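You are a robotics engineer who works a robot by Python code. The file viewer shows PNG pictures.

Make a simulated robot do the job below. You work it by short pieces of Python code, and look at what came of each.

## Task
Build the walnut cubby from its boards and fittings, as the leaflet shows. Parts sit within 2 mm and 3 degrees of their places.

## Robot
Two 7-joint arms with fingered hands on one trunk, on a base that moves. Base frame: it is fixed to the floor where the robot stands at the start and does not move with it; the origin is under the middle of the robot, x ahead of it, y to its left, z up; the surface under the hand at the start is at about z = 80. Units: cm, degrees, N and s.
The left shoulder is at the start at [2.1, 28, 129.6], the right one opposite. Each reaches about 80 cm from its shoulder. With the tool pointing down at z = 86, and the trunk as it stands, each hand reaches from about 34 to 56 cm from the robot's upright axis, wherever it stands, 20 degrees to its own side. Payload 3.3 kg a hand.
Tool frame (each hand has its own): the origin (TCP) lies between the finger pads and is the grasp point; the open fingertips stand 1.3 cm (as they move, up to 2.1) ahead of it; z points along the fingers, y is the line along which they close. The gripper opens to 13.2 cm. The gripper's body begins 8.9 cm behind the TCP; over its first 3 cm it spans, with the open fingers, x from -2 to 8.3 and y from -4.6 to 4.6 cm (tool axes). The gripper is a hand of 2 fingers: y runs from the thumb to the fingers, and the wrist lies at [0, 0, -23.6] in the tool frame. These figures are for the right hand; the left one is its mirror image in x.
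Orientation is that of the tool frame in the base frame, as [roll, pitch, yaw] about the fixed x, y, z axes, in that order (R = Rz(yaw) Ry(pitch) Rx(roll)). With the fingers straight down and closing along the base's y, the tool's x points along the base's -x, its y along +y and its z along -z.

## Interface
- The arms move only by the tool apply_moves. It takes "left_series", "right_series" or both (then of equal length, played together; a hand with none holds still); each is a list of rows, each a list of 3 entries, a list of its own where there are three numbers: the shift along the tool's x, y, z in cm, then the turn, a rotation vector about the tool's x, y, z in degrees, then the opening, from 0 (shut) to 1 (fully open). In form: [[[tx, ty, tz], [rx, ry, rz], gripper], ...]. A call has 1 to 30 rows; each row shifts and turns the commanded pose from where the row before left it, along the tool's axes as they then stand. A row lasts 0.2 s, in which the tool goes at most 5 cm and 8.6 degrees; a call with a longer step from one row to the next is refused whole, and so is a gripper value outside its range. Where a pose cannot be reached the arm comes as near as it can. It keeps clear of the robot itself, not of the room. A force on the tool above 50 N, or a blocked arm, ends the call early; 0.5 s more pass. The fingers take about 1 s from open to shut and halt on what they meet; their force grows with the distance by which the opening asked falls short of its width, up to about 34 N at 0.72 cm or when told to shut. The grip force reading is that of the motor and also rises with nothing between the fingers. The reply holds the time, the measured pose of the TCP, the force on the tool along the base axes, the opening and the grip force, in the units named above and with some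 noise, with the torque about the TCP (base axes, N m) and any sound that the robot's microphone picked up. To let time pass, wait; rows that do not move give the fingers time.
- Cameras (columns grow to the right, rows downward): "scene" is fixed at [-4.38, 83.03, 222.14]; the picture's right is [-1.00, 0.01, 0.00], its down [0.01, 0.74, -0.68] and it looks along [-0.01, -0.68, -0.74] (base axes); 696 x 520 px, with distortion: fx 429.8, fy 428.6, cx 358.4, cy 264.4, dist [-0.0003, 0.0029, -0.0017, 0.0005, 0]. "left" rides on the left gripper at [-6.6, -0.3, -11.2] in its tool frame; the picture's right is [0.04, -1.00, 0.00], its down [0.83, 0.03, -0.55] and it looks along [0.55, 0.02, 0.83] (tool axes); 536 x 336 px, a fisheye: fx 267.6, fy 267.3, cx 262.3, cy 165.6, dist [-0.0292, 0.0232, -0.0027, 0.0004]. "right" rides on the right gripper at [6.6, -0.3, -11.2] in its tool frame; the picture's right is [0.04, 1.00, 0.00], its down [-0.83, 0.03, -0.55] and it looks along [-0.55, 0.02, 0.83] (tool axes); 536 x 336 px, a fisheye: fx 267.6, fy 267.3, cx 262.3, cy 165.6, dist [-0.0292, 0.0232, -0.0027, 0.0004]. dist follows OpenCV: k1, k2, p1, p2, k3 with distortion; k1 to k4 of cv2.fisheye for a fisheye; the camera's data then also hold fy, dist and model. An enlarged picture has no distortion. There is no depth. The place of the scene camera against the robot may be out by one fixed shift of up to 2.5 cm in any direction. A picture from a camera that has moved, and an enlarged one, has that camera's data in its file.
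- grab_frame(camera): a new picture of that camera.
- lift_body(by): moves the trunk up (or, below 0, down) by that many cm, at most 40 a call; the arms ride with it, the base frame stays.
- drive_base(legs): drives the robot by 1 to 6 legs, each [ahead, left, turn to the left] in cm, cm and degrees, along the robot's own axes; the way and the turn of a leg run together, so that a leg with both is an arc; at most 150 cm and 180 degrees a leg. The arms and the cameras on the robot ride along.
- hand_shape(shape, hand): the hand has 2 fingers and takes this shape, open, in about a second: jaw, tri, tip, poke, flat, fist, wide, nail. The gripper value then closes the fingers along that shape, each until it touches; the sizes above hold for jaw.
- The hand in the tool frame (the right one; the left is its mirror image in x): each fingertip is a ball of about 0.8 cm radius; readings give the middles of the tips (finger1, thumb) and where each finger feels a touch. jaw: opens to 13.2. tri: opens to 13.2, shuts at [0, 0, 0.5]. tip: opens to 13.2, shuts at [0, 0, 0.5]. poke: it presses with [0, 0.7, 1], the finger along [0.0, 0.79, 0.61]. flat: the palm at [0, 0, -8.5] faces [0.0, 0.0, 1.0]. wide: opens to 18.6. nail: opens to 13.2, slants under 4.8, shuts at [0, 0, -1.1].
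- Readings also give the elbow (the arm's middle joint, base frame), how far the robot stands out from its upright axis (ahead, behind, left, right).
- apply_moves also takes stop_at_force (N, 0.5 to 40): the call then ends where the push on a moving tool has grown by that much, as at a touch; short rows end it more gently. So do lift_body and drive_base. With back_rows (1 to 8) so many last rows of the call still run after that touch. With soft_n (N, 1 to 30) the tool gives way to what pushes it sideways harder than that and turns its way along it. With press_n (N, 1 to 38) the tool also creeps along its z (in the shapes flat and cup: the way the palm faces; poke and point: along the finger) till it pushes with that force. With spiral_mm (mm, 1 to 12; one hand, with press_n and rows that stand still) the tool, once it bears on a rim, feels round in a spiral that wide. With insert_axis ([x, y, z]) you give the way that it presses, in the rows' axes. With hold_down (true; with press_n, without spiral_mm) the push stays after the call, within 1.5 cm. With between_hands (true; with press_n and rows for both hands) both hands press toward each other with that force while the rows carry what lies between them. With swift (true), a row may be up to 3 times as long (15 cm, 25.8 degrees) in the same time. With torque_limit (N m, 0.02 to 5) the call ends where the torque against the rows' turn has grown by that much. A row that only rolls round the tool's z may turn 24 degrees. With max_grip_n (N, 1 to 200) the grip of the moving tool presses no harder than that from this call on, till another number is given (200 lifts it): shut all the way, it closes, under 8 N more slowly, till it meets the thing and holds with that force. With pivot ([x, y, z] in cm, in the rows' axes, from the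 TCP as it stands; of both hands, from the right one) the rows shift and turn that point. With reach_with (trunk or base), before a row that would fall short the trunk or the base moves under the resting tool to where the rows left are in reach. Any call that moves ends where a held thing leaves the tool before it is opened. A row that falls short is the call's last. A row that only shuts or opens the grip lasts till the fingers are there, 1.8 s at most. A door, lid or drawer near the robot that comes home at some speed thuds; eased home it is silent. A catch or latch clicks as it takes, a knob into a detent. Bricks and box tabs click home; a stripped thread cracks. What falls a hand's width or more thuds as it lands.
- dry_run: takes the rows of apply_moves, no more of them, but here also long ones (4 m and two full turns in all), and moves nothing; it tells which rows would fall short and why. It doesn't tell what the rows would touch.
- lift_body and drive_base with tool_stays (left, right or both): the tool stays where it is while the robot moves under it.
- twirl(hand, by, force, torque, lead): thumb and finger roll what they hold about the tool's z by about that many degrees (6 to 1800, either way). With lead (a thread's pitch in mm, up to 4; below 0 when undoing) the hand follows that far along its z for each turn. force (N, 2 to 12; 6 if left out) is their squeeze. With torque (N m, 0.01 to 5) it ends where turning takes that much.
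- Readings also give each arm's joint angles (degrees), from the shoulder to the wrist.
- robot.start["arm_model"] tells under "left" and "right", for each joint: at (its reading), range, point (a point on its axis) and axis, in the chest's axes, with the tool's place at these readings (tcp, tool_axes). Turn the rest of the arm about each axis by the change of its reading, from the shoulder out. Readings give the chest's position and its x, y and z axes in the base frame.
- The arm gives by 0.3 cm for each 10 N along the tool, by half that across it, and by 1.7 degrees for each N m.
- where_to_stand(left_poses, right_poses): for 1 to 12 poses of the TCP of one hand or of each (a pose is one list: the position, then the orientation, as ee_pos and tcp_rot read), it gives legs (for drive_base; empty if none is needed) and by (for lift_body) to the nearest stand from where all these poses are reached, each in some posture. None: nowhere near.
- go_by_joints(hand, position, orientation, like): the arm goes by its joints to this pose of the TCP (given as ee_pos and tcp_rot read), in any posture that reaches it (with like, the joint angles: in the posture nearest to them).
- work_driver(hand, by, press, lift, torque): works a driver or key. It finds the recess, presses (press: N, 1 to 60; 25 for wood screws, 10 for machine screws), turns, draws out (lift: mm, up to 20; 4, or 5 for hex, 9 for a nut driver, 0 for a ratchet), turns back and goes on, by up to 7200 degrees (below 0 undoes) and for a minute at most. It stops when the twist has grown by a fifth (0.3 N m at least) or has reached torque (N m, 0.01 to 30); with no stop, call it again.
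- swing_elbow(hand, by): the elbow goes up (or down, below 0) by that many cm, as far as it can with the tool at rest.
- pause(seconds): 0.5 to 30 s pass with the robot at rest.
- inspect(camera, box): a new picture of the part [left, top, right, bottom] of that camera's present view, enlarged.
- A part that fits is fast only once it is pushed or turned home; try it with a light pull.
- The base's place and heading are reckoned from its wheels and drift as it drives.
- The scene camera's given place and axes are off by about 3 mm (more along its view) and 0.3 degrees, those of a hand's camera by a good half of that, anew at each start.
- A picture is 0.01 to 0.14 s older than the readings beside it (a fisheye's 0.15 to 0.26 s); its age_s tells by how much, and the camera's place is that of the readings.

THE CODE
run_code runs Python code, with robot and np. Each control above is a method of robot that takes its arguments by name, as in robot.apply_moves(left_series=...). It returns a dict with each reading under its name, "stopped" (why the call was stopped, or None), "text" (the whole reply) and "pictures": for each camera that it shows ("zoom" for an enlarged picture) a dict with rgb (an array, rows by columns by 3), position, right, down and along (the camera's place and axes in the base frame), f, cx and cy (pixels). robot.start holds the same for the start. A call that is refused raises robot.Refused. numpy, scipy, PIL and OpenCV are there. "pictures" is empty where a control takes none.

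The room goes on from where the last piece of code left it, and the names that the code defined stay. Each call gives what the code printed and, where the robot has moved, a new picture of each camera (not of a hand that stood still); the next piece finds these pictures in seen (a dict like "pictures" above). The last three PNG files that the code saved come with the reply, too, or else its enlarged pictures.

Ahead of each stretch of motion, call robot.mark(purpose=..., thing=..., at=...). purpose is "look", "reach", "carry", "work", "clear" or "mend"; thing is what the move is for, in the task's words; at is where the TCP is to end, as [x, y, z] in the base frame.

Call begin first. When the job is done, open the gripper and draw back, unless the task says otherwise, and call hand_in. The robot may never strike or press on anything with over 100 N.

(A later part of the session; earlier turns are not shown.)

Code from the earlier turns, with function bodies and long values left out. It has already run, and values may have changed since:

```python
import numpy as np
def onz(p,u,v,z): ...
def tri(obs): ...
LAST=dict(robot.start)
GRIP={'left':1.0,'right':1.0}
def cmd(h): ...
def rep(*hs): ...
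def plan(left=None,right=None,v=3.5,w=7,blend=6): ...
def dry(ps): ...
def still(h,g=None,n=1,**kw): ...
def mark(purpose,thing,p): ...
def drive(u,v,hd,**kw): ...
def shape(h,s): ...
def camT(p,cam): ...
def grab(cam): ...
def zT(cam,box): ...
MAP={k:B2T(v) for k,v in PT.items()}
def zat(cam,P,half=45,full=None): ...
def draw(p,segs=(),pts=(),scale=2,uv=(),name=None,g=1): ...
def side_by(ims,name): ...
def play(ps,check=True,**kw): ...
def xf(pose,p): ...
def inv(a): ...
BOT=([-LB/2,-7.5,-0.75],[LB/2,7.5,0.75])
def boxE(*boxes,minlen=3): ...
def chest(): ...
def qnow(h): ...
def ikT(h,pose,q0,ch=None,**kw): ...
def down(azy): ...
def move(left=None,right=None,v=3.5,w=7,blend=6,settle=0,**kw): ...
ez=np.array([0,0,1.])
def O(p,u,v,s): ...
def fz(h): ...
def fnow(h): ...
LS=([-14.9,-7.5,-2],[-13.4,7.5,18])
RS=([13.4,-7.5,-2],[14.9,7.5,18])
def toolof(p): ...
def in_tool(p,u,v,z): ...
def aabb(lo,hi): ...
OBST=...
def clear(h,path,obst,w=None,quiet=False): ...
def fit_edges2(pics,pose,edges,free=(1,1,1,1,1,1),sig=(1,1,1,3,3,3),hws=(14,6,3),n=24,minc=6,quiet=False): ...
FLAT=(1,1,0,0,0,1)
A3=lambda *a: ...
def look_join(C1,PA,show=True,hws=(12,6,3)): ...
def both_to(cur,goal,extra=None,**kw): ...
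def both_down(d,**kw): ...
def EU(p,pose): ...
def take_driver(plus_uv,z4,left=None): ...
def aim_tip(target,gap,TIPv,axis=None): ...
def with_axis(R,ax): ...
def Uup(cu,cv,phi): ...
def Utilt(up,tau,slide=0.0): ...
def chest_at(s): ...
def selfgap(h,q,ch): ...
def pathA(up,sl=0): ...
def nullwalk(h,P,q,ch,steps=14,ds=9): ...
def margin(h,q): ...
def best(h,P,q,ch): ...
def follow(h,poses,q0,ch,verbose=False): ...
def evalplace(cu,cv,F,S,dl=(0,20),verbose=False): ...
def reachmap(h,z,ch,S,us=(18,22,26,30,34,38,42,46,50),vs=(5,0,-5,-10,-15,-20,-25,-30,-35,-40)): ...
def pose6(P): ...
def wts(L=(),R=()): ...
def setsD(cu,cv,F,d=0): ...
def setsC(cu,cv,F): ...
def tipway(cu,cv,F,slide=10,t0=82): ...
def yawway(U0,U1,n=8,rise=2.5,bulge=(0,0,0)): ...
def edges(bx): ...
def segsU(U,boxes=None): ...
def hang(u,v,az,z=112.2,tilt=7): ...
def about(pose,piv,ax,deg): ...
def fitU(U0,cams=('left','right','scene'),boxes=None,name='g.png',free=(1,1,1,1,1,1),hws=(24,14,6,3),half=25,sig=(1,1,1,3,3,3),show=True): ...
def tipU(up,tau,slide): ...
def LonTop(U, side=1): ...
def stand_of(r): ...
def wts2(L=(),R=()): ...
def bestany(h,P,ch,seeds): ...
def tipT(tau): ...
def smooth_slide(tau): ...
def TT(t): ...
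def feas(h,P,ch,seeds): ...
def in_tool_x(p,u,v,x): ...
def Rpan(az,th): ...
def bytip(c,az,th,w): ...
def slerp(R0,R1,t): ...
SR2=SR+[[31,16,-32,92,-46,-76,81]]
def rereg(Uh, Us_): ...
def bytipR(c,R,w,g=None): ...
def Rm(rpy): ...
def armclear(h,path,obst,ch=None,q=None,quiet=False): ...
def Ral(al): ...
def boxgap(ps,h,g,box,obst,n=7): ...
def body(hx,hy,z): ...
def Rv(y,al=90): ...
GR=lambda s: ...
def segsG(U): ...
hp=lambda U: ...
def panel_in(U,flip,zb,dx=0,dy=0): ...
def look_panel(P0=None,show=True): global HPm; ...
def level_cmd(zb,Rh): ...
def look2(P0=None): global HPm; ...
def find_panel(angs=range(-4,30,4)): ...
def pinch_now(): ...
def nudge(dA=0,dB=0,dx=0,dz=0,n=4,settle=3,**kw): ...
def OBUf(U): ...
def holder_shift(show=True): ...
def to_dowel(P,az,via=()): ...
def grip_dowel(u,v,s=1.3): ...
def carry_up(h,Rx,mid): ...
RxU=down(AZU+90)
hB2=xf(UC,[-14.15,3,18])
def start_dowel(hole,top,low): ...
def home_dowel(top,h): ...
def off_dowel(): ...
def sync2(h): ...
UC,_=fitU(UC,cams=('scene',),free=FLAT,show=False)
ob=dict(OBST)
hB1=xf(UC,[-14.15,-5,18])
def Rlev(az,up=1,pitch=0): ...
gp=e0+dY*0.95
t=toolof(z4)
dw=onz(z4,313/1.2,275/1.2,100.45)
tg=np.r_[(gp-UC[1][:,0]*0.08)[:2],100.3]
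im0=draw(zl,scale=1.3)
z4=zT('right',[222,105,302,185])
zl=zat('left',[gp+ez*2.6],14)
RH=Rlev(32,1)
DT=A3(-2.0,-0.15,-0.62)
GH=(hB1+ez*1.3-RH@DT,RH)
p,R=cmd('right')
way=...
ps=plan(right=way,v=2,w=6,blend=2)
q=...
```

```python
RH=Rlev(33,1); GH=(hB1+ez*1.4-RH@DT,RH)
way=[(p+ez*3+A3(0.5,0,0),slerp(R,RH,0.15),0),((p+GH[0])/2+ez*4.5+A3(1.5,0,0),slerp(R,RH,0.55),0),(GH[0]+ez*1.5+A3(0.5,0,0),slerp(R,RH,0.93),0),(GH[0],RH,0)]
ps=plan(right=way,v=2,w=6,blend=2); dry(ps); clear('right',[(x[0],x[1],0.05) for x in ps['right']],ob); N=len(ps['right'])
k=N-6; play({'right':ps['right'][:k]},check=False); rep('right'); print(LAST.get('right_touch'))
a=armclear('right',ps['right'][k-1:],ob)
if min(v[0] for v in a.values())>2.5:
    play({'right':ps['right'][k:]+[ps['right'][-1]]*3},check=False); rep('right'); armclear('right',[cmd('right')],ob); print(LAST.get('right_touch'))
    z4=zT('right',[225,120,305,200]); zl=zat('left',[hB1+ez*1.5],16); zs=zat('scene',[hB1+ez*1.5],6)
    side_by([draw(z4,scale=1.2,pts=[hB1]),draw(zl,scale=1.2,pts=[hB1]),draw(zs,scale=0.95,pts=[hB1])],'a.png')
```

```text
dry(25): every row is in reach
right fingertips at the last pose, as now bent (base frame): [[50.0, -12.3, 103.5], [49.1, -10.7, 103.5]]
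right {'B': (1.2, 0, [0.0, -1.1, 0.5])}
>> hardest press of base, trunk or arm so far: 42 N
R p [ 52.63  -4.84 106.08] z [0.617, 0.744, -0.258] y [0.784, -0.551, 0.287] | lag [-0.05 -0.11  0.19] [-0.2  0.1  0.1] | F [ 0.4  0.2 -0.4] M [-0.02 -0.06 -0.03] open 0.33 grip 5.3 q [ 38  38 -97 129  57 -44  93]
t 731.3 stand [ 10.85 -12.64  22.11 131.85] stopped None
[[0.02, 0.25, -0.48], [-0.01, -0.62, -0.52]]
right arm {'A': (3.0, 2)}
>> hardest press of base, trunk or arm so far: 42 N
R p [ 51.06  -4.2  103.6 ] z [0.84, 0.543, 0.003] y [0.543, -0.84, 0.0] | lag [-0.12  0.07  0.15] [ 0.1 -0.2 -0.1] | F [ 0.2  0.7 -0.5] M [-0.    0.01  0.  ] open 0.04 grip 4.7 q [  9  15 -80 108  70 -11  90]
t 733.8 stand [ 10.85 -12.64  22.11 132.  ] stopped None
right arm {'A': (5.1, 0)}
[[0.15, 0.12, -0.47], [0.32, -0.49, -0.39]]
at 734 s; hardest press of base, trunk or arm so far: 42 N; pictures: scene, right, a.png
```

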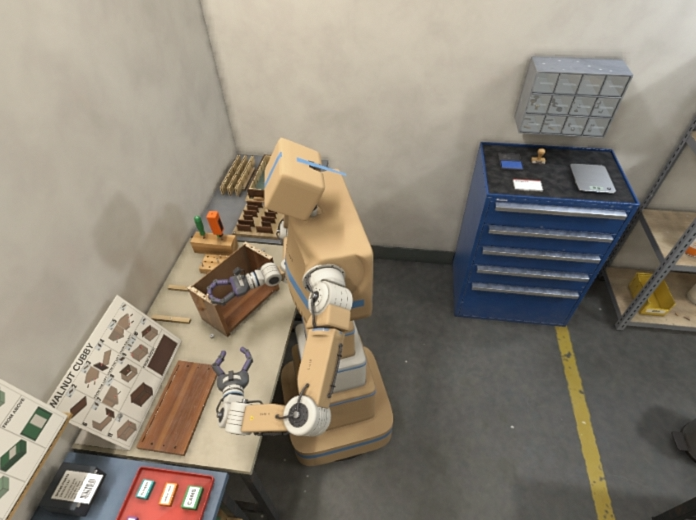

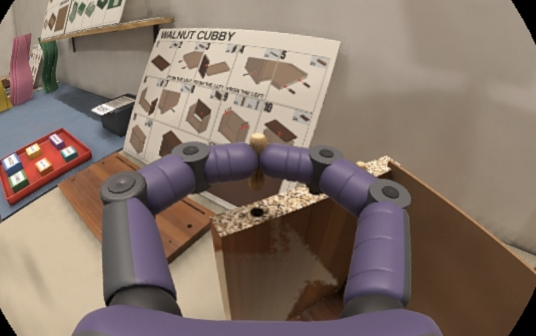

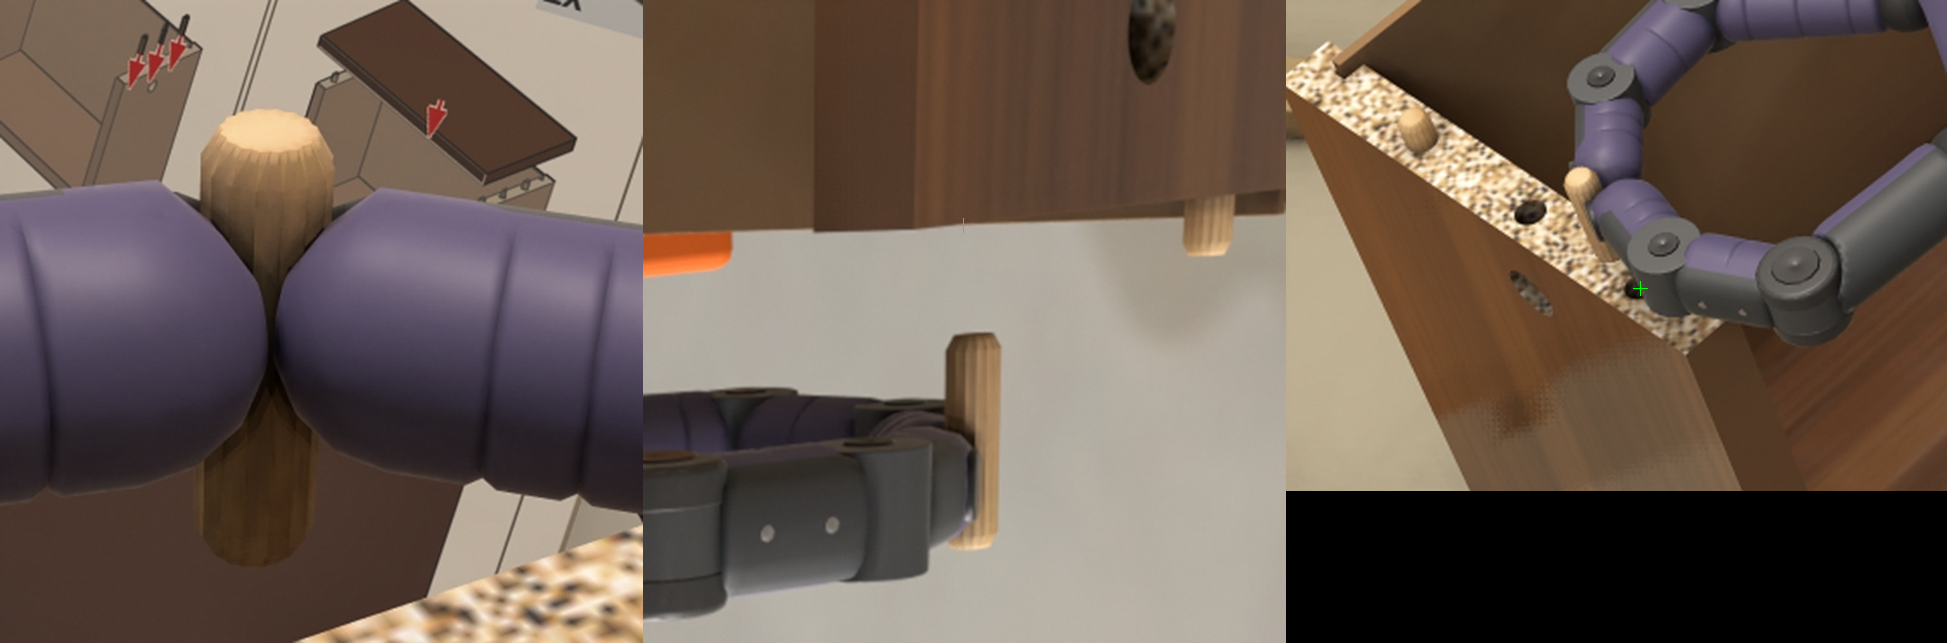

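```python
def T2(l,s): return tri([O(zl,l[0]-643,l[1],1.2),O(zs,s[0]-1286,s[1],0.95)])[0]
b2=T2((1207,255),(1411,119)); tp=T2((973,549),(1579,179)); lw=T2((973,333),(1607,252))
hole=b2-UC[1][:,1]*8-ez*0.92; e=lw-hole; print('b2',xf(inv(UC),b2),'axis',tp-lw,'e',e)
gr=seen['right']; t=toolof(z4); hR=onz(camT(gr,'right'),258,212,100.0); lR=in_tool(z4,255/1.2,540/1.2,-0.3); eR=xf(t,lR)-hR; print('eR',eR,'tip in tool',lR)
yv=t[1][:,1]; e=e+yv*((eR-e)@yv)*0.6; e[2]=np.clip(e[2],1.3,1.9); print(e)
if np.linalg.norm(e[:2])<0.6:
    p,R=cmd('right'); q=p-np.r_[e[:2],0]
    rows=[(q-ez*z_,R,0) for z_ in(0.3,0.8,e[2]-0.35,e[2]-0.15,e[2]+0.05,e[2]+0.25,e[2]+0.45,e[2]+0.65,e[2]+0.65,e[2]+0.65)]
    play({'right':rows},check=False); rep('right'); print(LAST.get('right_touch'))
    z4=zT('right',[225,120,305,200]); zl=zat('left',[hB1+ez*1.5],16); zs=zat('scene',[hB1+ez*1.5],6)
    side_by([draw(z4,scale=1.2),draw(zl,scale=1.2,pts=[hB1]),draw(zs,scale=0.95,pts=[hB1])],'a.png')
```

```text
b2 [-14.12   3.03  18.88] axis [-0.1   0.18  3.03] e [0.32 0.05 1.51]
eR [0.2  0.26 1.49] tip in tool [-2.16 -0.21 -0.3 ]
[0.24 0.18 1.51]
>> hardest press of base, trunk or arm so far: 42 N
R p [ 50.99  -4.42 101.48] z [0.84, 0.543, 0.007] y [0.543, -0.84, 0.001] | lag [0.05 0.02 0.19] [ 0.2 -0.4 -0.1] | F [-1.2 -1.   3.1] M [0.01 0.01 0.01] open 0.13 grip 4.9 q [  8  15 -80 102  69  -8  95]
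t 735.9 stand [ 10.85 -12.64  22.11 132.  ] stopped None
[[-0.04, 0.21, -0.57], [0.13, -0.53, -0.5]]
at 736 s; hardest press of base, trunk or arm so far: 42 N; pictures: scene, right, a.png
```

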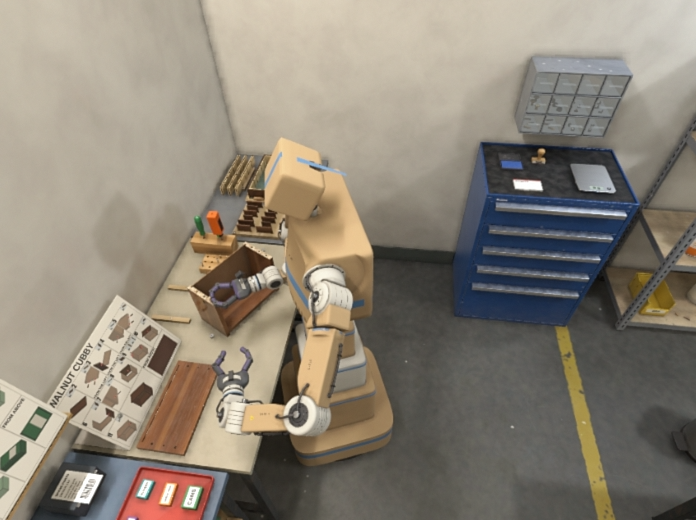

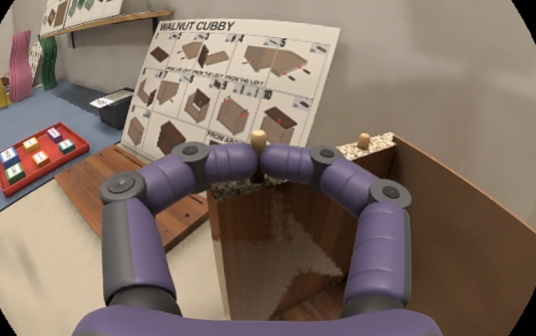

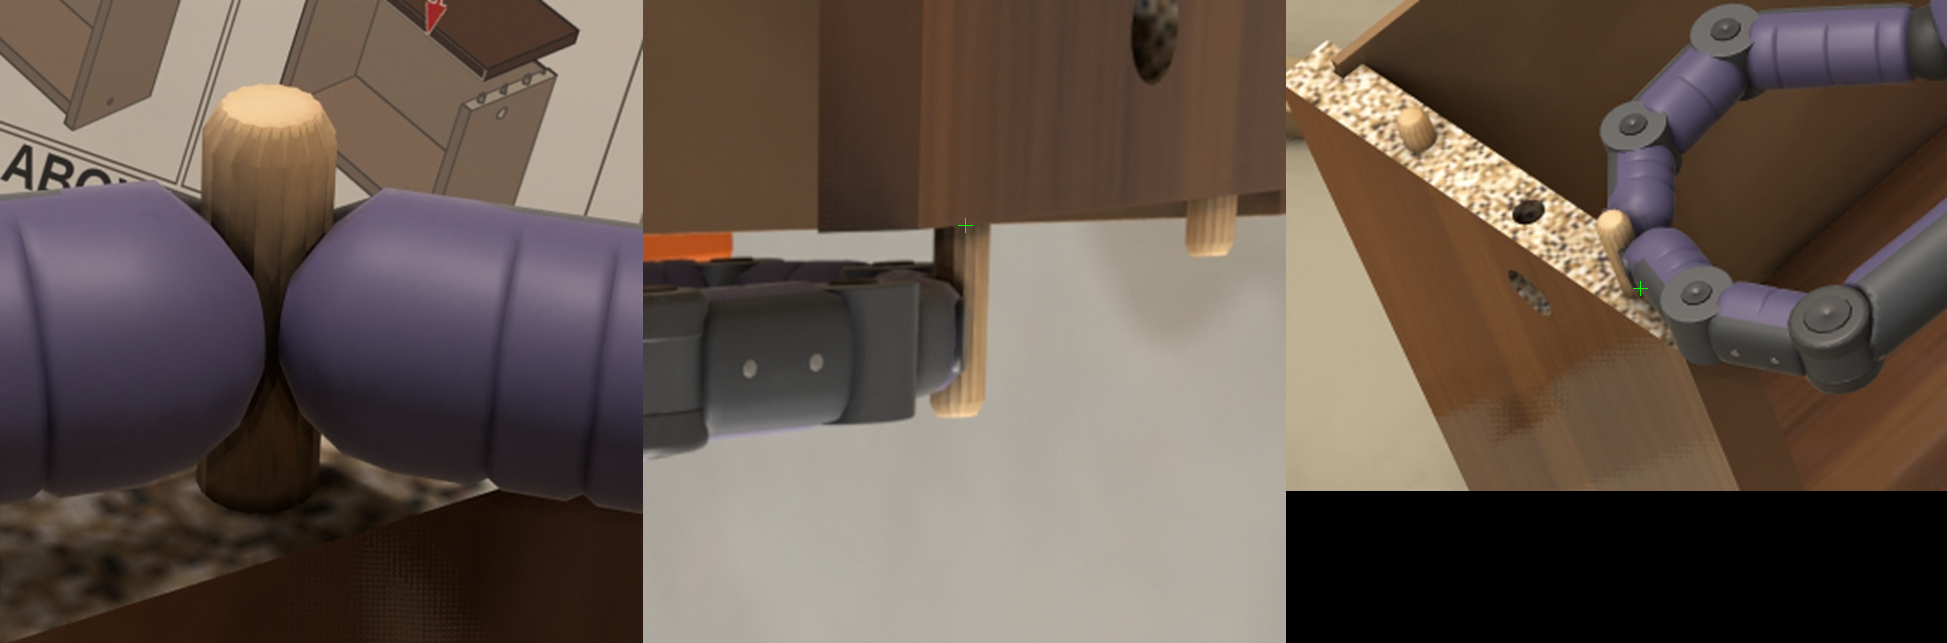

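```python
p,R=cmd('right'); mark('mend','dowel',hB1+ez*4.5)
play({'right':[(p+ez*0.1,R,0.14)]},check=False)
top_pose=hB1+ez*5.2
way=[(p-R[:,2]*1.8+ez*0.6,R,0.2),(p-R[:,2]*0.8+ez*4.6,slerp(R,RxU,0.08),0.25),(hB1+ez*7.5+A3(2.5,-0.5,0),slerp(R,RxU,0.45),0.3),(hB1+ez*7+A3(1,0,0),slerp(R,RxU,0.85),0.36),(top_pose,RxU,0.38)]
ps=plan(right=way,v=2,w=6.5,blend=1.2); dry(ps); ob2=dict(ob); ob2['dw']=aabb(hB1-[.4,.4,0],hB1+[.4,.4,2.7]); clear('right',ps['right'][3:],ob2); a=armclear('right',ps['right'],ob)
if min(v[0] for v in a.values())>2.0:
    play(ps); shape('right','tip'); rep('right')
    z4=zT('right',[232,80,292,140]); zl=zat('left',[hB1+ez*1.5],16); zs=zat('scene',[hB1+ez*1.5],6)
    side_by([draw(z4,scale=1.2,pts=[hB1,hB1+ez*2.7]),draw(zl,scale=1.2,pts=[hB1]),draw(zs,scale=0.95,pts=[hB1])],'a.png')
```

```text
>> hardest press of base, trunk or arm so far: 42 N
dry(25): every row is in reach
right fingertips at the last pose, as now bent (base frame): [[51.0, -9.9, 106.4], [49.1, -12.6, 106.4]]
right {'B': (4.5, 21, [0.0, -3.3, 0.5]), 'dw': (2.2, 12, [0.0, -3.0, 0.5])}
right arm {'A': (4.6, 5)}
>> hardest press of base, trunk or arm so far: 42 N
>> hardest press of base, trunk or arm so far: 42 N
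R p [ 50.57  -4.35 105.37] z [0.001, -0.002, -1.0] y [0.472, 0.881, -0.002] | lag [-0.01  0.12  0.12] [-0.1 -0.   0.2] | F [-0.9  1.2  0.5] M [ 0.01  0.   -0.01] open 12.76 grip 0.0 q [ 110    0 -112   84  -70   22  134]
t 743.4 stand [ 10.85 -12.64  22.11 131.73] stopped None
at 743 s; hardest press of base, trunk or arm so far: 42 N; pictures: scene, right, a.png
```

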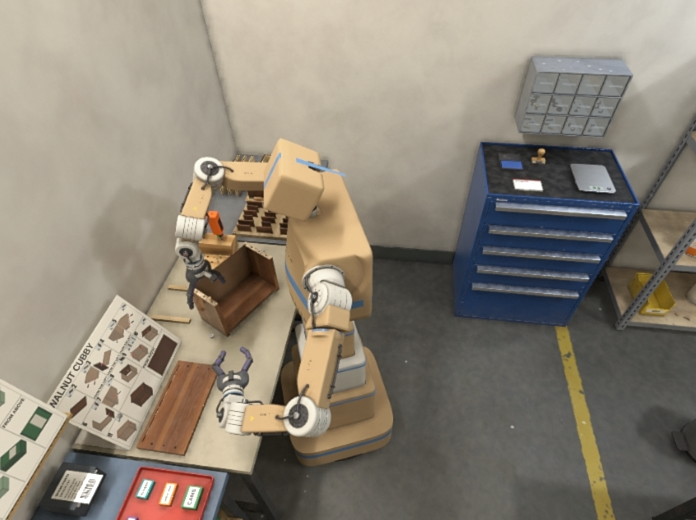

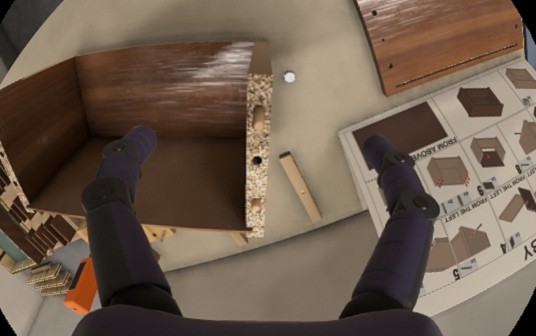

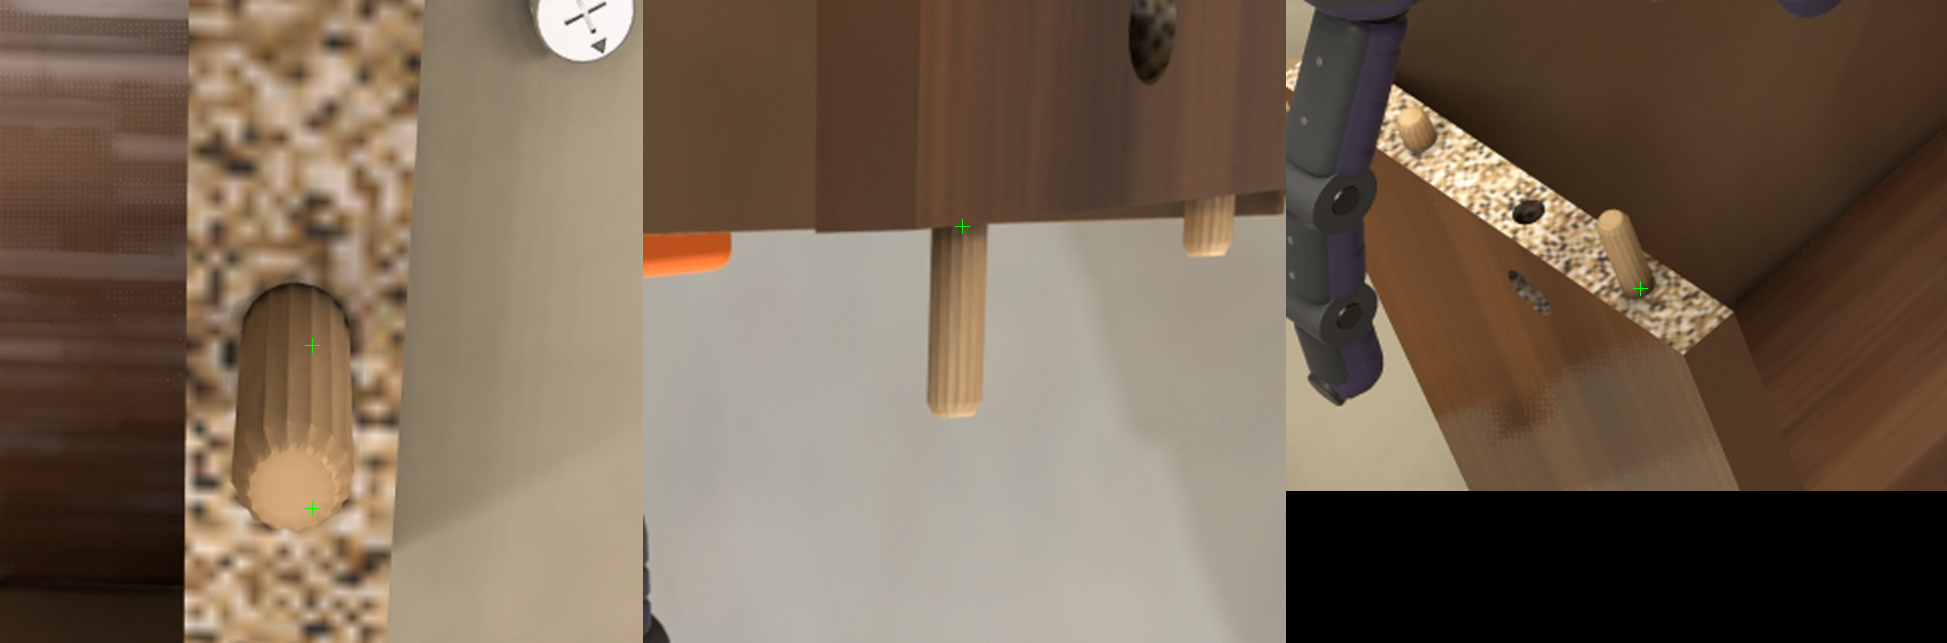

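```python
def palm_home(top,Rn,g=0.3):
    goal=np.array([top[0],top[1],top[2]-9.1])+Rn[:,0]*0.1; mark('work','dowel',[top[0],top[1],100.95-9.1])
    t=toolof(grab('right'))[0]; p,R=cmd('right'); tgt=p+(goal+ez*0.6-t)
    ps=plan(right=[(np.r_[tgt[:2],p[2]-0.8],Rn,max(g,GRIP['right']*0.75)),(tgt,Rn,g)],v=2.5,blend=0.5); clear('right',ps['right'],{k:v for k,v in ob.items() if k=='panel'}); armclear('right',ps['right'][-1:],ob); play(ps)
    r=move(right=[(tgt-ez*1.5,Rn,g)],v=0.3,stop_at_force=6); t=toolof(grab('right'))[0]; z0=t[2]; F=fnow('right')[2]
    print('  touch: palm level %.2f'%(t[2]+9.1-100.05),(t-goal)[:2],fnow('right'))
    if not r['stopped']: print('no touch'); return
    need=(t[2]+9.1-100.05)-0.8; p=cmd('right')[0]; d=need+0.03*(41-F)
    r=play({'right':[(p-ez*d*s_,Rn,g) for s_ in(0.08,0.2,0.33,0.46,0.59,0.71,0.82,0.91,0.97,1,1,1)]},check=False)
    for i in range(4):
        t=toolof(grab('right'))[0]; F=fnow('right'); print('  palm level %.2f'%(t[2]+9.1-100.05),(t-goal)[:2],'F',F)
        if r['stopped'] or F[2]>43: break
        p=cmd('right')[0]-ez*(0.03*(45.5-F[2])+0.02); r=play({'right':[(p,Rn,g)]*3},check=False)
top=onz(z4,292/1.2,490/1.2,102.7); print(top-hB1)
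palm_home(top,RxU)
zl=zat('left',[hB1+ez*1],20); draw(zl,scale=1.3,name='a.png')
```

```text
[-0.15 -0.07  2.65]
right {}
right arm {}
>> hardest press of base, trunk or arm so far: 42 N
>> hardest press of base, trunk or arm so far: 42 N
>> stopped in row 6 (right hand): the force on the tool changed by as much as was asked; the commanded pose now lies on the row's line, as far along as the tool got
  touch: palm level 2.44 [0.14 0.06] [-0.28 -0.14  0.1 ]
>> hardest press of base, trunk or arm so far: 42 N
  palm level 0.96 [0.25 0.18] F [-0.81 -1.52 37.5 ]
>> hardest press of base, trunk or arm so far: 42 N
  palm level 0.71 [0.2  0.29] F [-0.91 -0.73 40.5 ]
>> hardest press of base, trunk or arm so far: 42 N
  palm level 0.85 [0.24 0.12] F [-0.46 -1.07 42.3 ]
>> hardest press of base, trunk or arm so far: 42 N
  palm level 0.81 [0.24 0.13] F [ 0.09 -0.69 42.5 ]
>> hardest press of base, trunk or arm so far: 42 N
at 753 s; hardest press of base, trunk or arm so far: 42 N; pictures: scene, right, a.png
```

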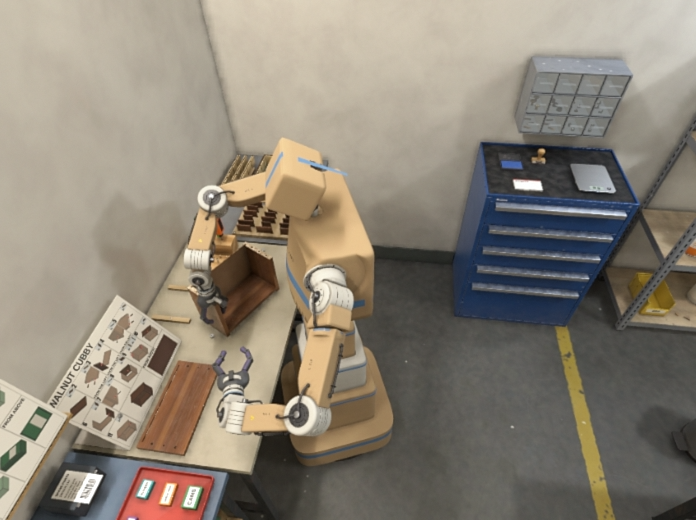

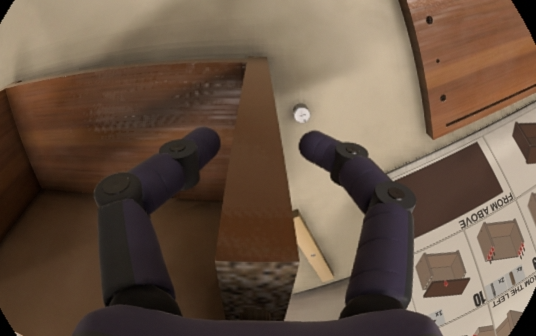

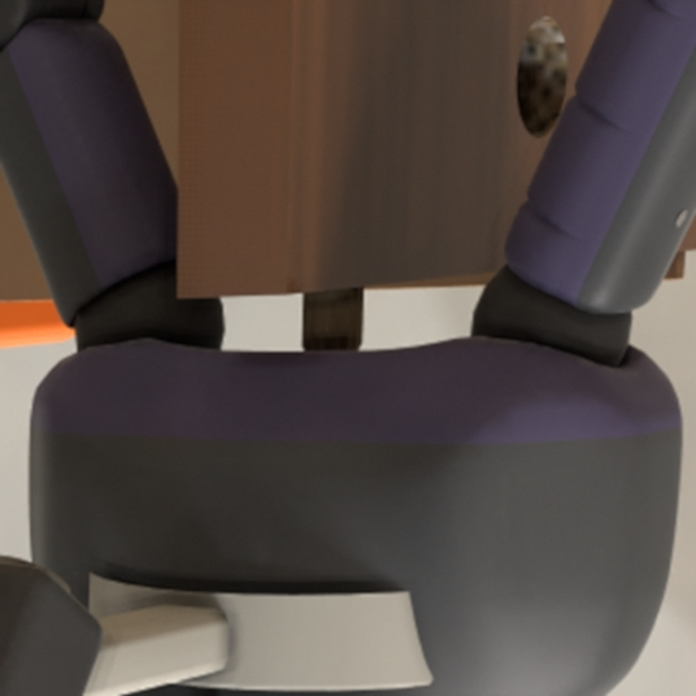

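```python
w=off_dowel(); move(right=[w[0],(w[1][0]+ez*0.5,RxU,0.16)],blend=1); sync2('right')
zl=zat('left',[hB1+ez*1,hB2+ez*1],12); draw(zl,scale=1.5,name='a.png',pts=[hB1+ez*0.9,hB2+ez*0.9])
PS={'A1i':(xf(UC,[14.15,-5,22.2]),RxU),'A1p':(xf(UC,[14.15,-5,9.5]),RxU),'A2i':(xf(UC,[14.15,3,22.2]),RxU),'A2p':(xf(UC,[14.15,3,9.5]),RxU),'d10':(A3(64.23,-41.42,84.4),down(90)),'d00':(A3(61.23,-41.42,84.4),down(90))}
for s in [(10.8,-12.6,0),(10.8,-12.6,-3),(10.8,-12.6,3),(9,-13,3)]:
    for z_ in(127,129.5,131.8):
        print(s,z_,[feas('right',P,chest_at(s+(z_,)),SR2) for P in PS.values()])
```

```text
>> hardest press of base, trunk or arm so far: 42 N
(10.8, -12.6, 0) 127 [10, 16, 22, 23, 26, 20]
(10.8, -12.6, 0) 129.5 [10, 19, 22, 23, 22, 15]
(10.8, -12.6, 0) 131.8 [10, 23, 22, 23, -9, 3]
(10.8, -12.6, -3) 127 [13, 20, 23, 23, 12, 4]
(10.8, -12.6, -3) 129.5 [13, 23, 23, 23, -9, 26]
(10.8, -12.6, -3) 131.8 [14, 23, 23, 23, -9, 24]
(10.8, -12.6, 3) 127 [6, 13, 21, 22, 3, 21]
(10.8, -12.6, 3) 129.5 [6, 16, 21, 22, 30, 23]
(10.8, -12.6, 3) 131.8 [7, 19, 21, 22, 27, 23]
(9, -13, 3) 127 [11, 17, 21, 22, 28, 20]
(9, -13, 3) 129.5 [11, 20, 21, 22, 14, 10]
(9, -13, 3) 131.8 [12, 23, 22, 22, -9, 31]
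at 755 s; hardest press of base, trunk or arm so far: 42 N; pictures: scene, right, a.png
```

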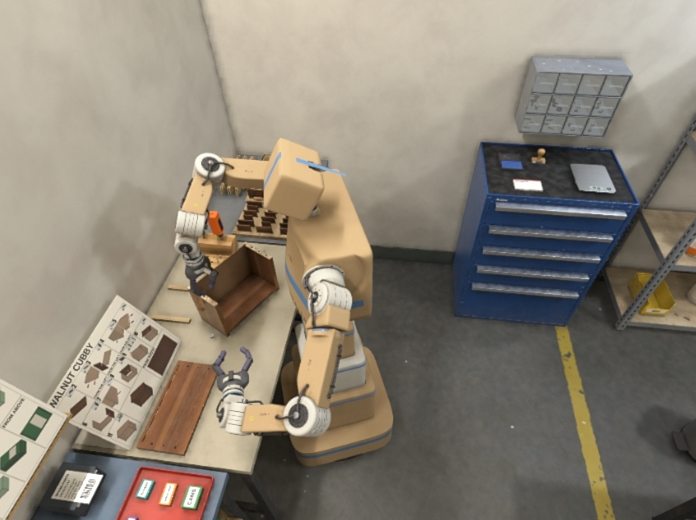

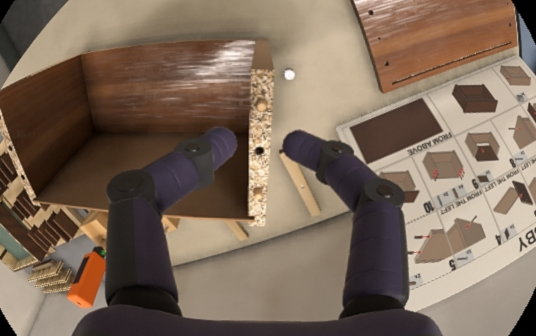

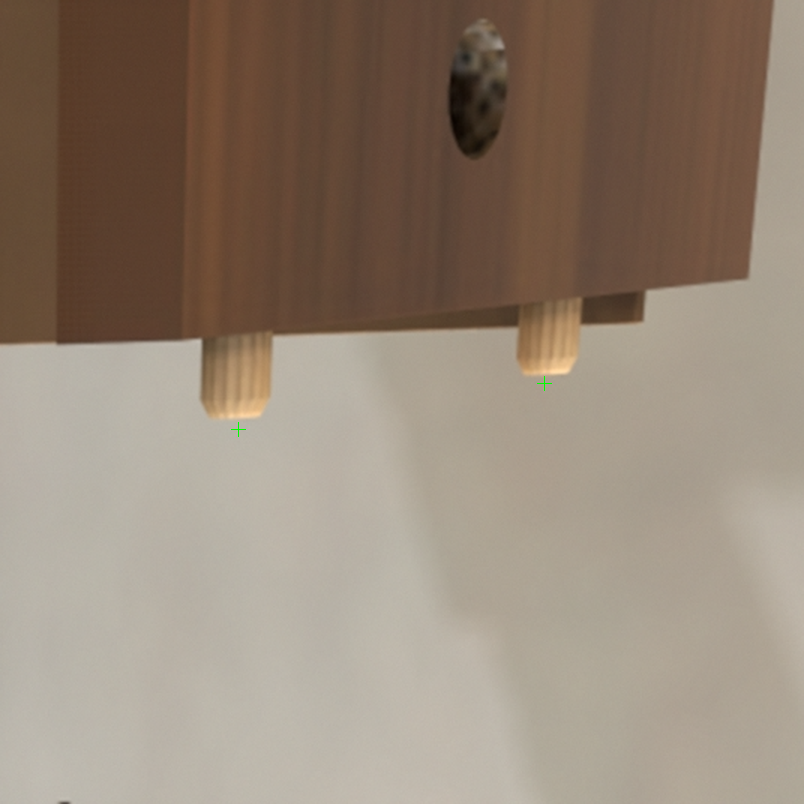

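```python
mark('reach','dowel',A3(64.23,-41.42,84.55))
r=drive(10.6,-12.6,2.5); sync2('right'); rep()
UC,_=fitU(UC,cams=('scene',),free=FLAT,show=False); ob=dict(OBST); ob.update(OBUf(UC))
gr=grab('right'); zA=zT('right',[0,20,200,230]); zB=zT('right',[330,20,530,230])
Ur,ms=fit_edges2([gr,zA,zB],UC,boxE(BOT,LS,RS),free=(1,1,1,0,0,1),hws=(30,14,6,3)); draw(gr,segs=segsU(Ur),scale=2,name='a.png')
```

```text
>> hardest press of base, trunk or arm so far: 42 N
L p [ 42.94   6.91 103.49] z [0.012, -0.986, -0.168] y [-1.0, -0.009, -0.014] | lag [0. 0. 0.] [0. 0. 0.] | F [-0.   0.3  0.4] M [-0.01  0.02 -0.03] open 4.25 grip 0.1 q [ 42  61 -67  94 -33  51 -58]
R p [ 50.41 -18.31 106.82] z [0.0, 0.0, -1.0] y [0.744, 0.668, 0.0] | lag [-0.06  0.05  0.09] [-0.   0.  -0.1] | F [-0.3  0.4 -0.8] M [ 0.01  0.02 -0.01] open 2.06 grip 0.1 q [ 113    0 -112   85  -70   24  135]
t 756.2 stand [ 10.24 -12.43   2.01 131.92] stopped None
fit: d [ 0.05 -0.01  0.    0.    0.   -0.12] inliers 205/209
fit: d [-0.1  -0.19 -0.27  0.    0.    0.14] inliers 199/308
at 756 s; hardest press of base, trunk or arm so far: 42 N; pictures: scene, right, left, a.png
```

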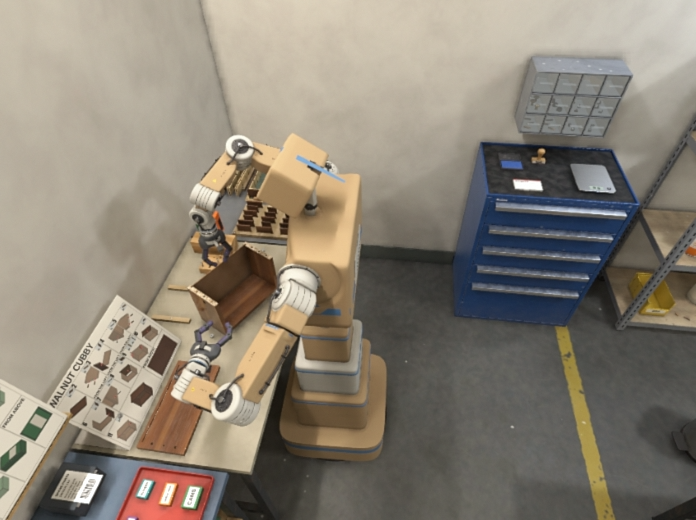

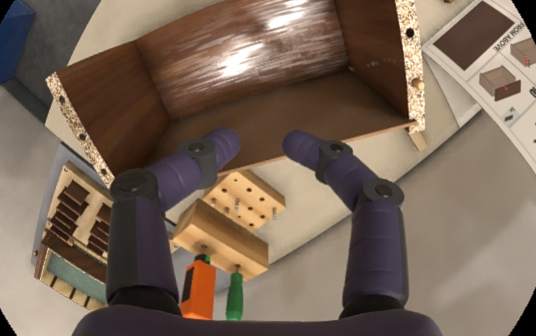

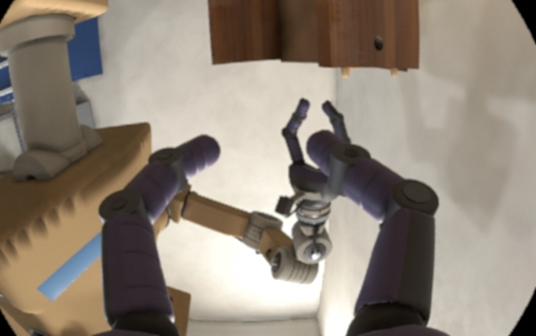

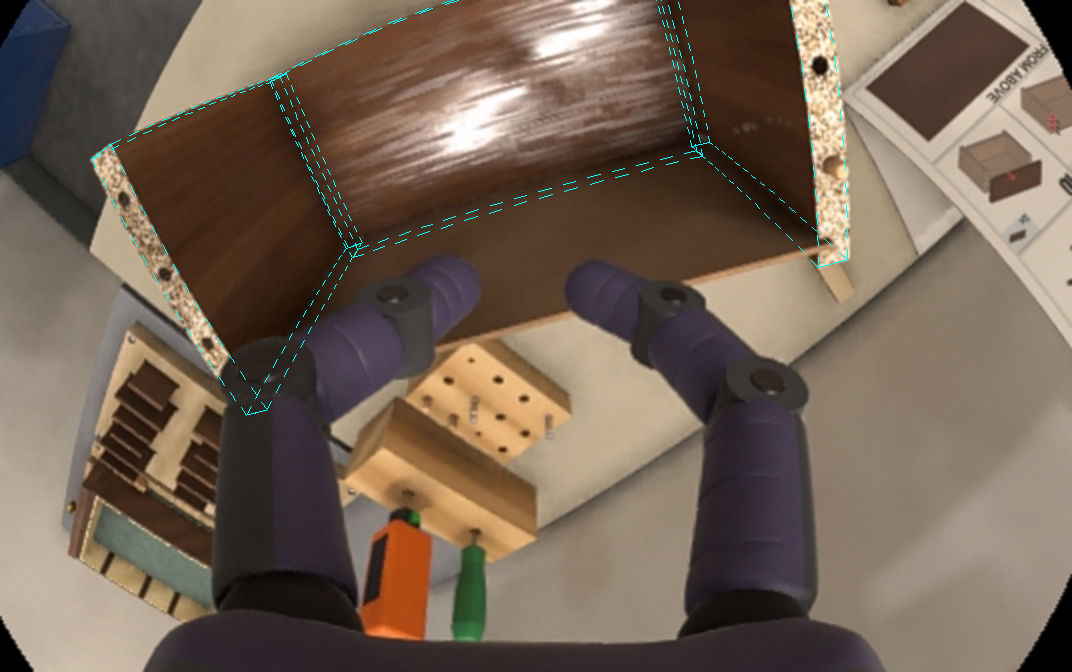

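```python
AZU=np.degrees(np.arctan2(UC[1][1,1],UC[1][0,1])); RxU=down(AZU+90)
d=to_dowel(MAP['d00']+A3(-0.1,-0.1,0),90,[(A3(57,-31,105),down(70),0.15)]); rep('right')
```

```text
right {'driver': (1.3, 9, [0.0, -4.3, -4.5]), 'stand': (0.8, 12, [0.0, -2.9, -1.5]), 'holder': (1.4, 10, [0.0, 1.7, 0.5]), 'table': (4.4, 10, [0.0, 1.7, 0.5]), 'panel': (4.1, 0, [0.0, -1.8, 0.5])}
right arm {'driver': (2.1, 5)}
>> hardest press of base, trunk or arm so far: 42 N
holder shifts [[-0.35, -0.07, 0.0], [-0.36, -0.06, 0.0]]
R p [ 61.18 -41.57  85.84] z [-0.002, 0.003, -1.0] y [-0.0, 1.0, 0.003] | lag [ 0.   -0.04 -0.01] [0.2 0.1 0. ] | F [-0.6 -0.1  0.3] M [ 0.   -0.02 -0.04] open 1.64 grip 0.1 q [  80   13 -127   37  -56   24   37]
t 760.0 stand [ 10.24 -12.43   2.11 131.96] stopped None
at 760 s; hardest press of base, trunk or arm so far: 42 N; pictures: scene, right, pick.png
```

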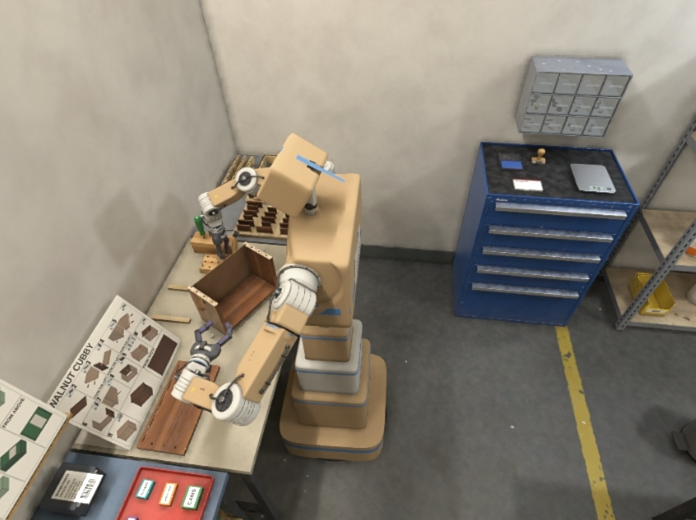

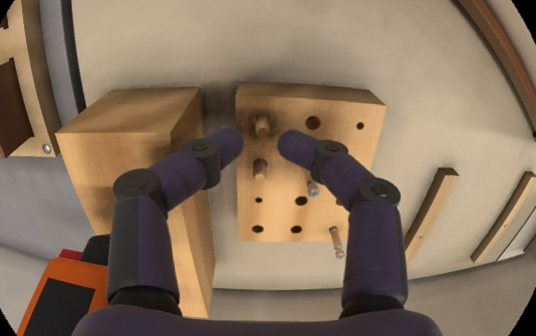

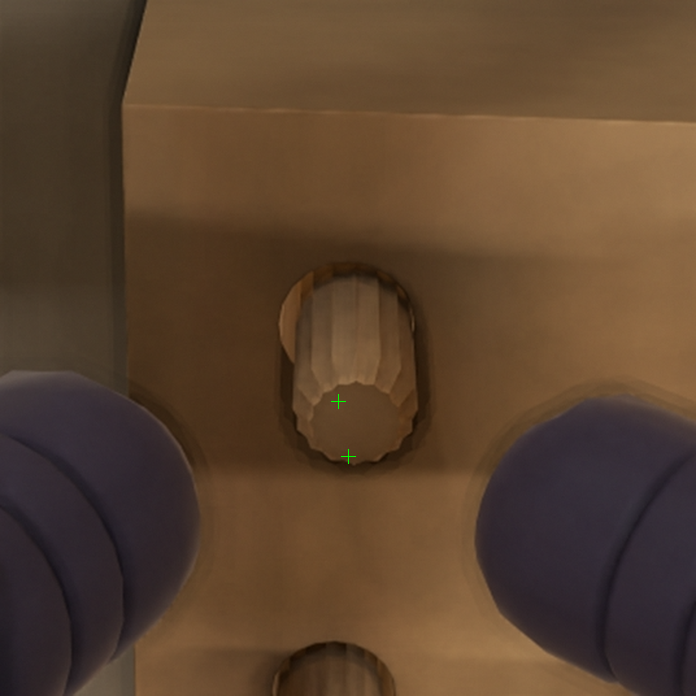

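```python
def grip_dowel(u,v,s=1.3):
    z=zT('right',[222,85,302,165]); t=toolof(z); top=onz(z,u/s,v/s,84.45); pd=np.r_[top[:2],84.55]; p,R=cmd('right'); tgt=p+(pd-t[0])
    move(right=[(tgt+ez*0.6,R),(tgt,R)],v=0.5,blend=0.2,settle=1); e=np.mean([toolof(grab('right'))[0] for _ in range(2)],0)-pd; print('at dowel',e)
    if abs(e@R[:,0])>0.07:
        q=cmd('right')[0]-R[:,0]*(e@R[:,0]); play({'right':[(q,R,GRIP['right'])]*2},check=False); print('then',toolof(grab('right'))[0]-pd)
    still('right',0.0,max_grip_n=13,check=False); still('right',n=2,check=False); print(LAST['right_opening'],LAST['right_grip_force'],LAST.get('right_touch'))
    assert 0.3<LAST['right_opening']<1.0
grip_dowel(356,421)
hA2=xf(UC,[14.15,3,18])
z4,zs=carry_up(hA2,RxU,[(A3(55,-38,104.5),down(72))])
```

```text
>> hardest press of base, trunk or arm so far: 42 N
at dowel [-0.02  0.17  0.32]
>> hardest press of base, trunk or arm so far: 42 N
>> hardest press of base, trunk or arm so far: 42 N
0.0 13.2 None
Traceback (most recent call last):
  File "code257", line 8, in <module>
    grip_dowel(356,421)
    ~~~~~~~~~~^^^^^^^^^
  File "code257", line 7, in grip_dowel
    assert 0.3<LAST['right_opening']<1.0
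           ^^^^^^^^^^^^^^^^^^^^^^^^^^^^^
AssertionError
at 764 s; hardest press of base, trunk or arm so far: 42 N; pictures: scene, right, 1512_zoom.png
```

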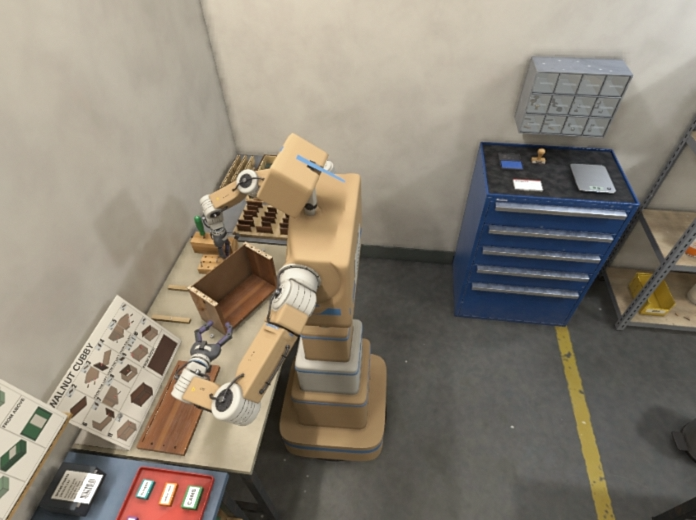

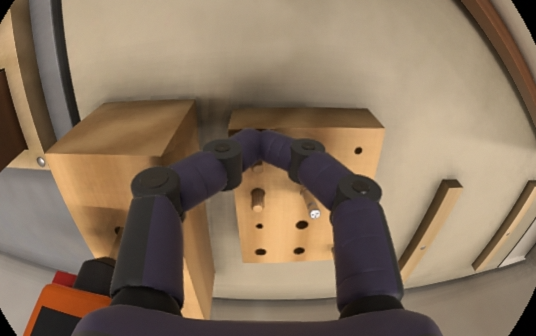

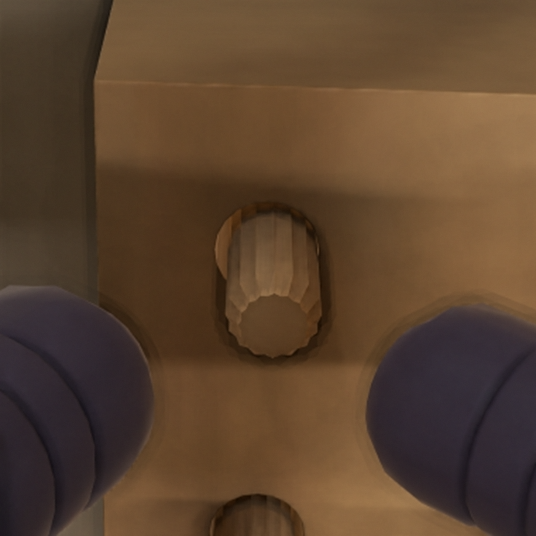

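```python
mark('mend','dowel',cmd('right')[0]-ez*0.5)
p,R=cmd('right'); play({'right':[(p,R,0.13),(p,R,0.13)]},check=False); rep('right')
z=zT('right',[222,100,302,180]); t=toolof(z); print(t[0]); zs=zat('scene',[A3(61.3,-41.4,84.5)],8)
side_by([draw(z,scale=1.3,pts=[xf(t,[0,0,0.5]),xf(t,[0,0,0])]),draw(zs,scale=1.0)],'a.png')
```

```text
>> hardest press of base, trunk or arm so far: 42 N
R p [ 60.79 -41.5   84.69] z [0.0, -0.0, -1.0] y [-0.002, 1.0, -0.0] | lag [-0.14 -0.01  0.11] [-0.  -0.   0.1] | F [-0.   2.5  0.3] M [-0.09 -0.    0.  ] open 1.74 grip 0.1 q [  79   12 -128   36  -54   23   37]
t 765.2 stand [ 10.24 -12.43   2.11 131.9 ] stopped None
[ 60.9  -41.33  84.79]
at 765 s; hardest press of base, trunk or arm so far: 42 N; pictures: scene, right, a.png
```

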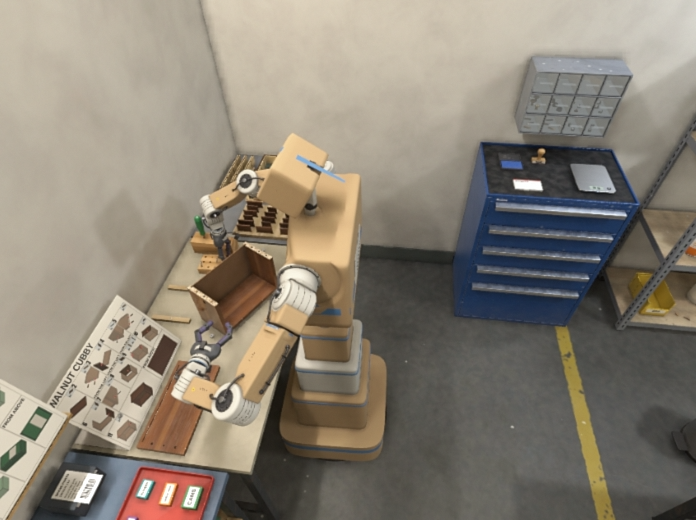

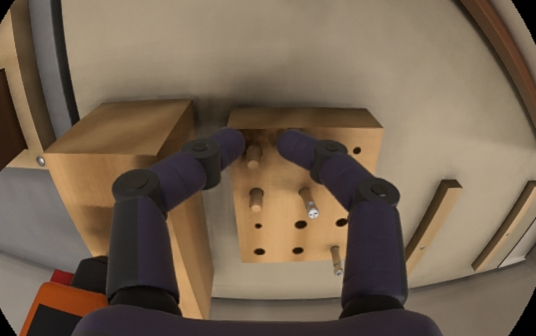

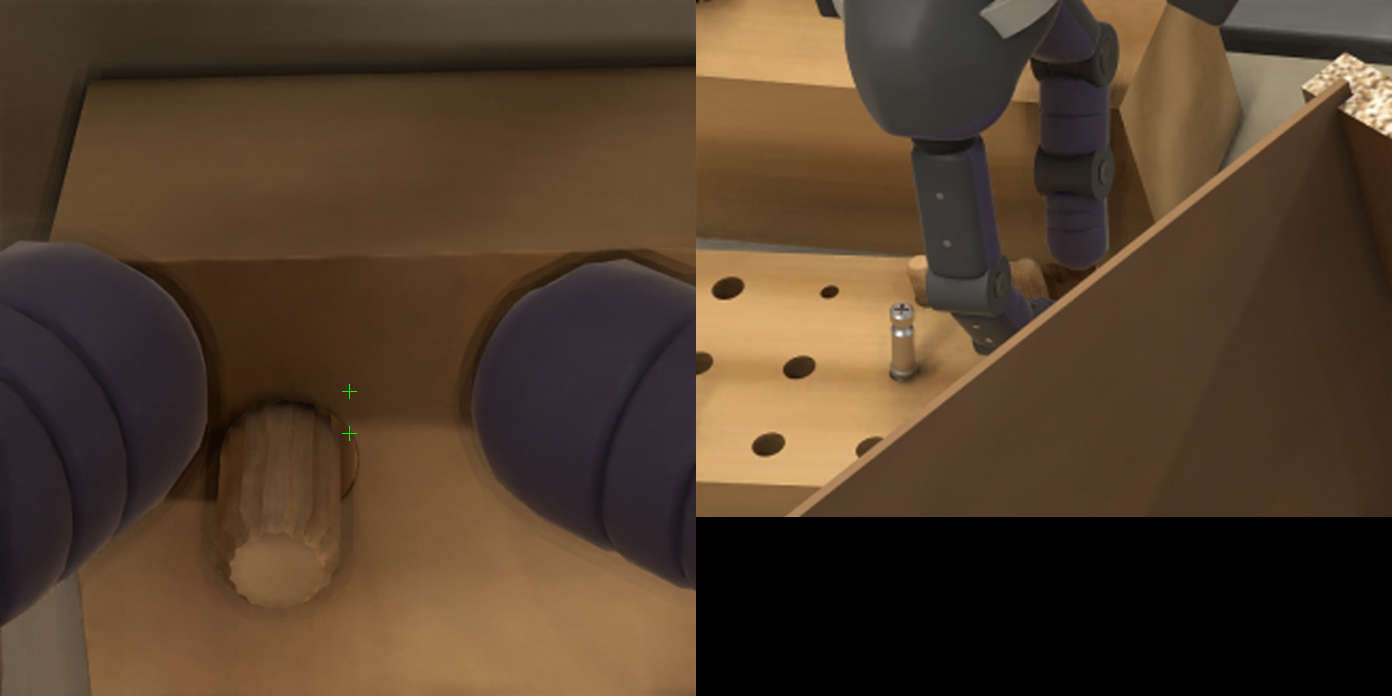

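```python
import time
rep('right')
z=zT('right',[222,100,302,180]); t=toolof(z); print(t[0])
zs=zat('scene',[A3(61.2,-41.4,84)],14)
side_by([draw(z,scale=1.3,pts=[xf(t,[0,0,0.5]),xf(t,[0,0,0])]),draw(zs,scale=1.3,pts=[A3(61.23,-41.42,84.45)])],'a.png')
print({k:np.round(v,2) for k,v in MAP.items() if k.startswith('d') or 'bolt' in k})
```

```text
R p [ 60.79 -41.5   84.69] z [0.0, -0.0, -1.0] y [-0.002, 1.0, -0.0] | lag [-0.14 -0.01  0.11] [-0.  -0.   0.1] | F [-0.   2.5  0.3] M [-0.09 -0.    0.  ] open 1.74 grip 0.1 q [  79   12 -128   36  -54   23   37]
t 765.2 stand [ 10.24 -12.43   2.11 131.9 ] stopped None
[ 60.9  -41.33  84.79]
{'bolt1': array([ 64.23, -38.41,  85.9 ]), 'bolt2': array([ 70.23, -35.41,  85.86]), 'd00': array([ 61.28, -41.42,  84.44]), 'd01': array([ 61.26, -38.43,  84.44]), 'd10': array([ 64.23, -41.42,  84.45]), 'd12': array([ 64.22, -35.4 ,  84.45]), 'd21': array([ 67.22, -38.41,  84.44]), 'd22': array([ 67.23, -35.39,  84.44]), 'd30': array([ 70.26, -41.42,  84.44]), 'd31': array([ 70.21, -38.4 ,  84.44])}
at 765 s; hardest press of base, trunk or arm so far: 42 N; pictures: a.png
```

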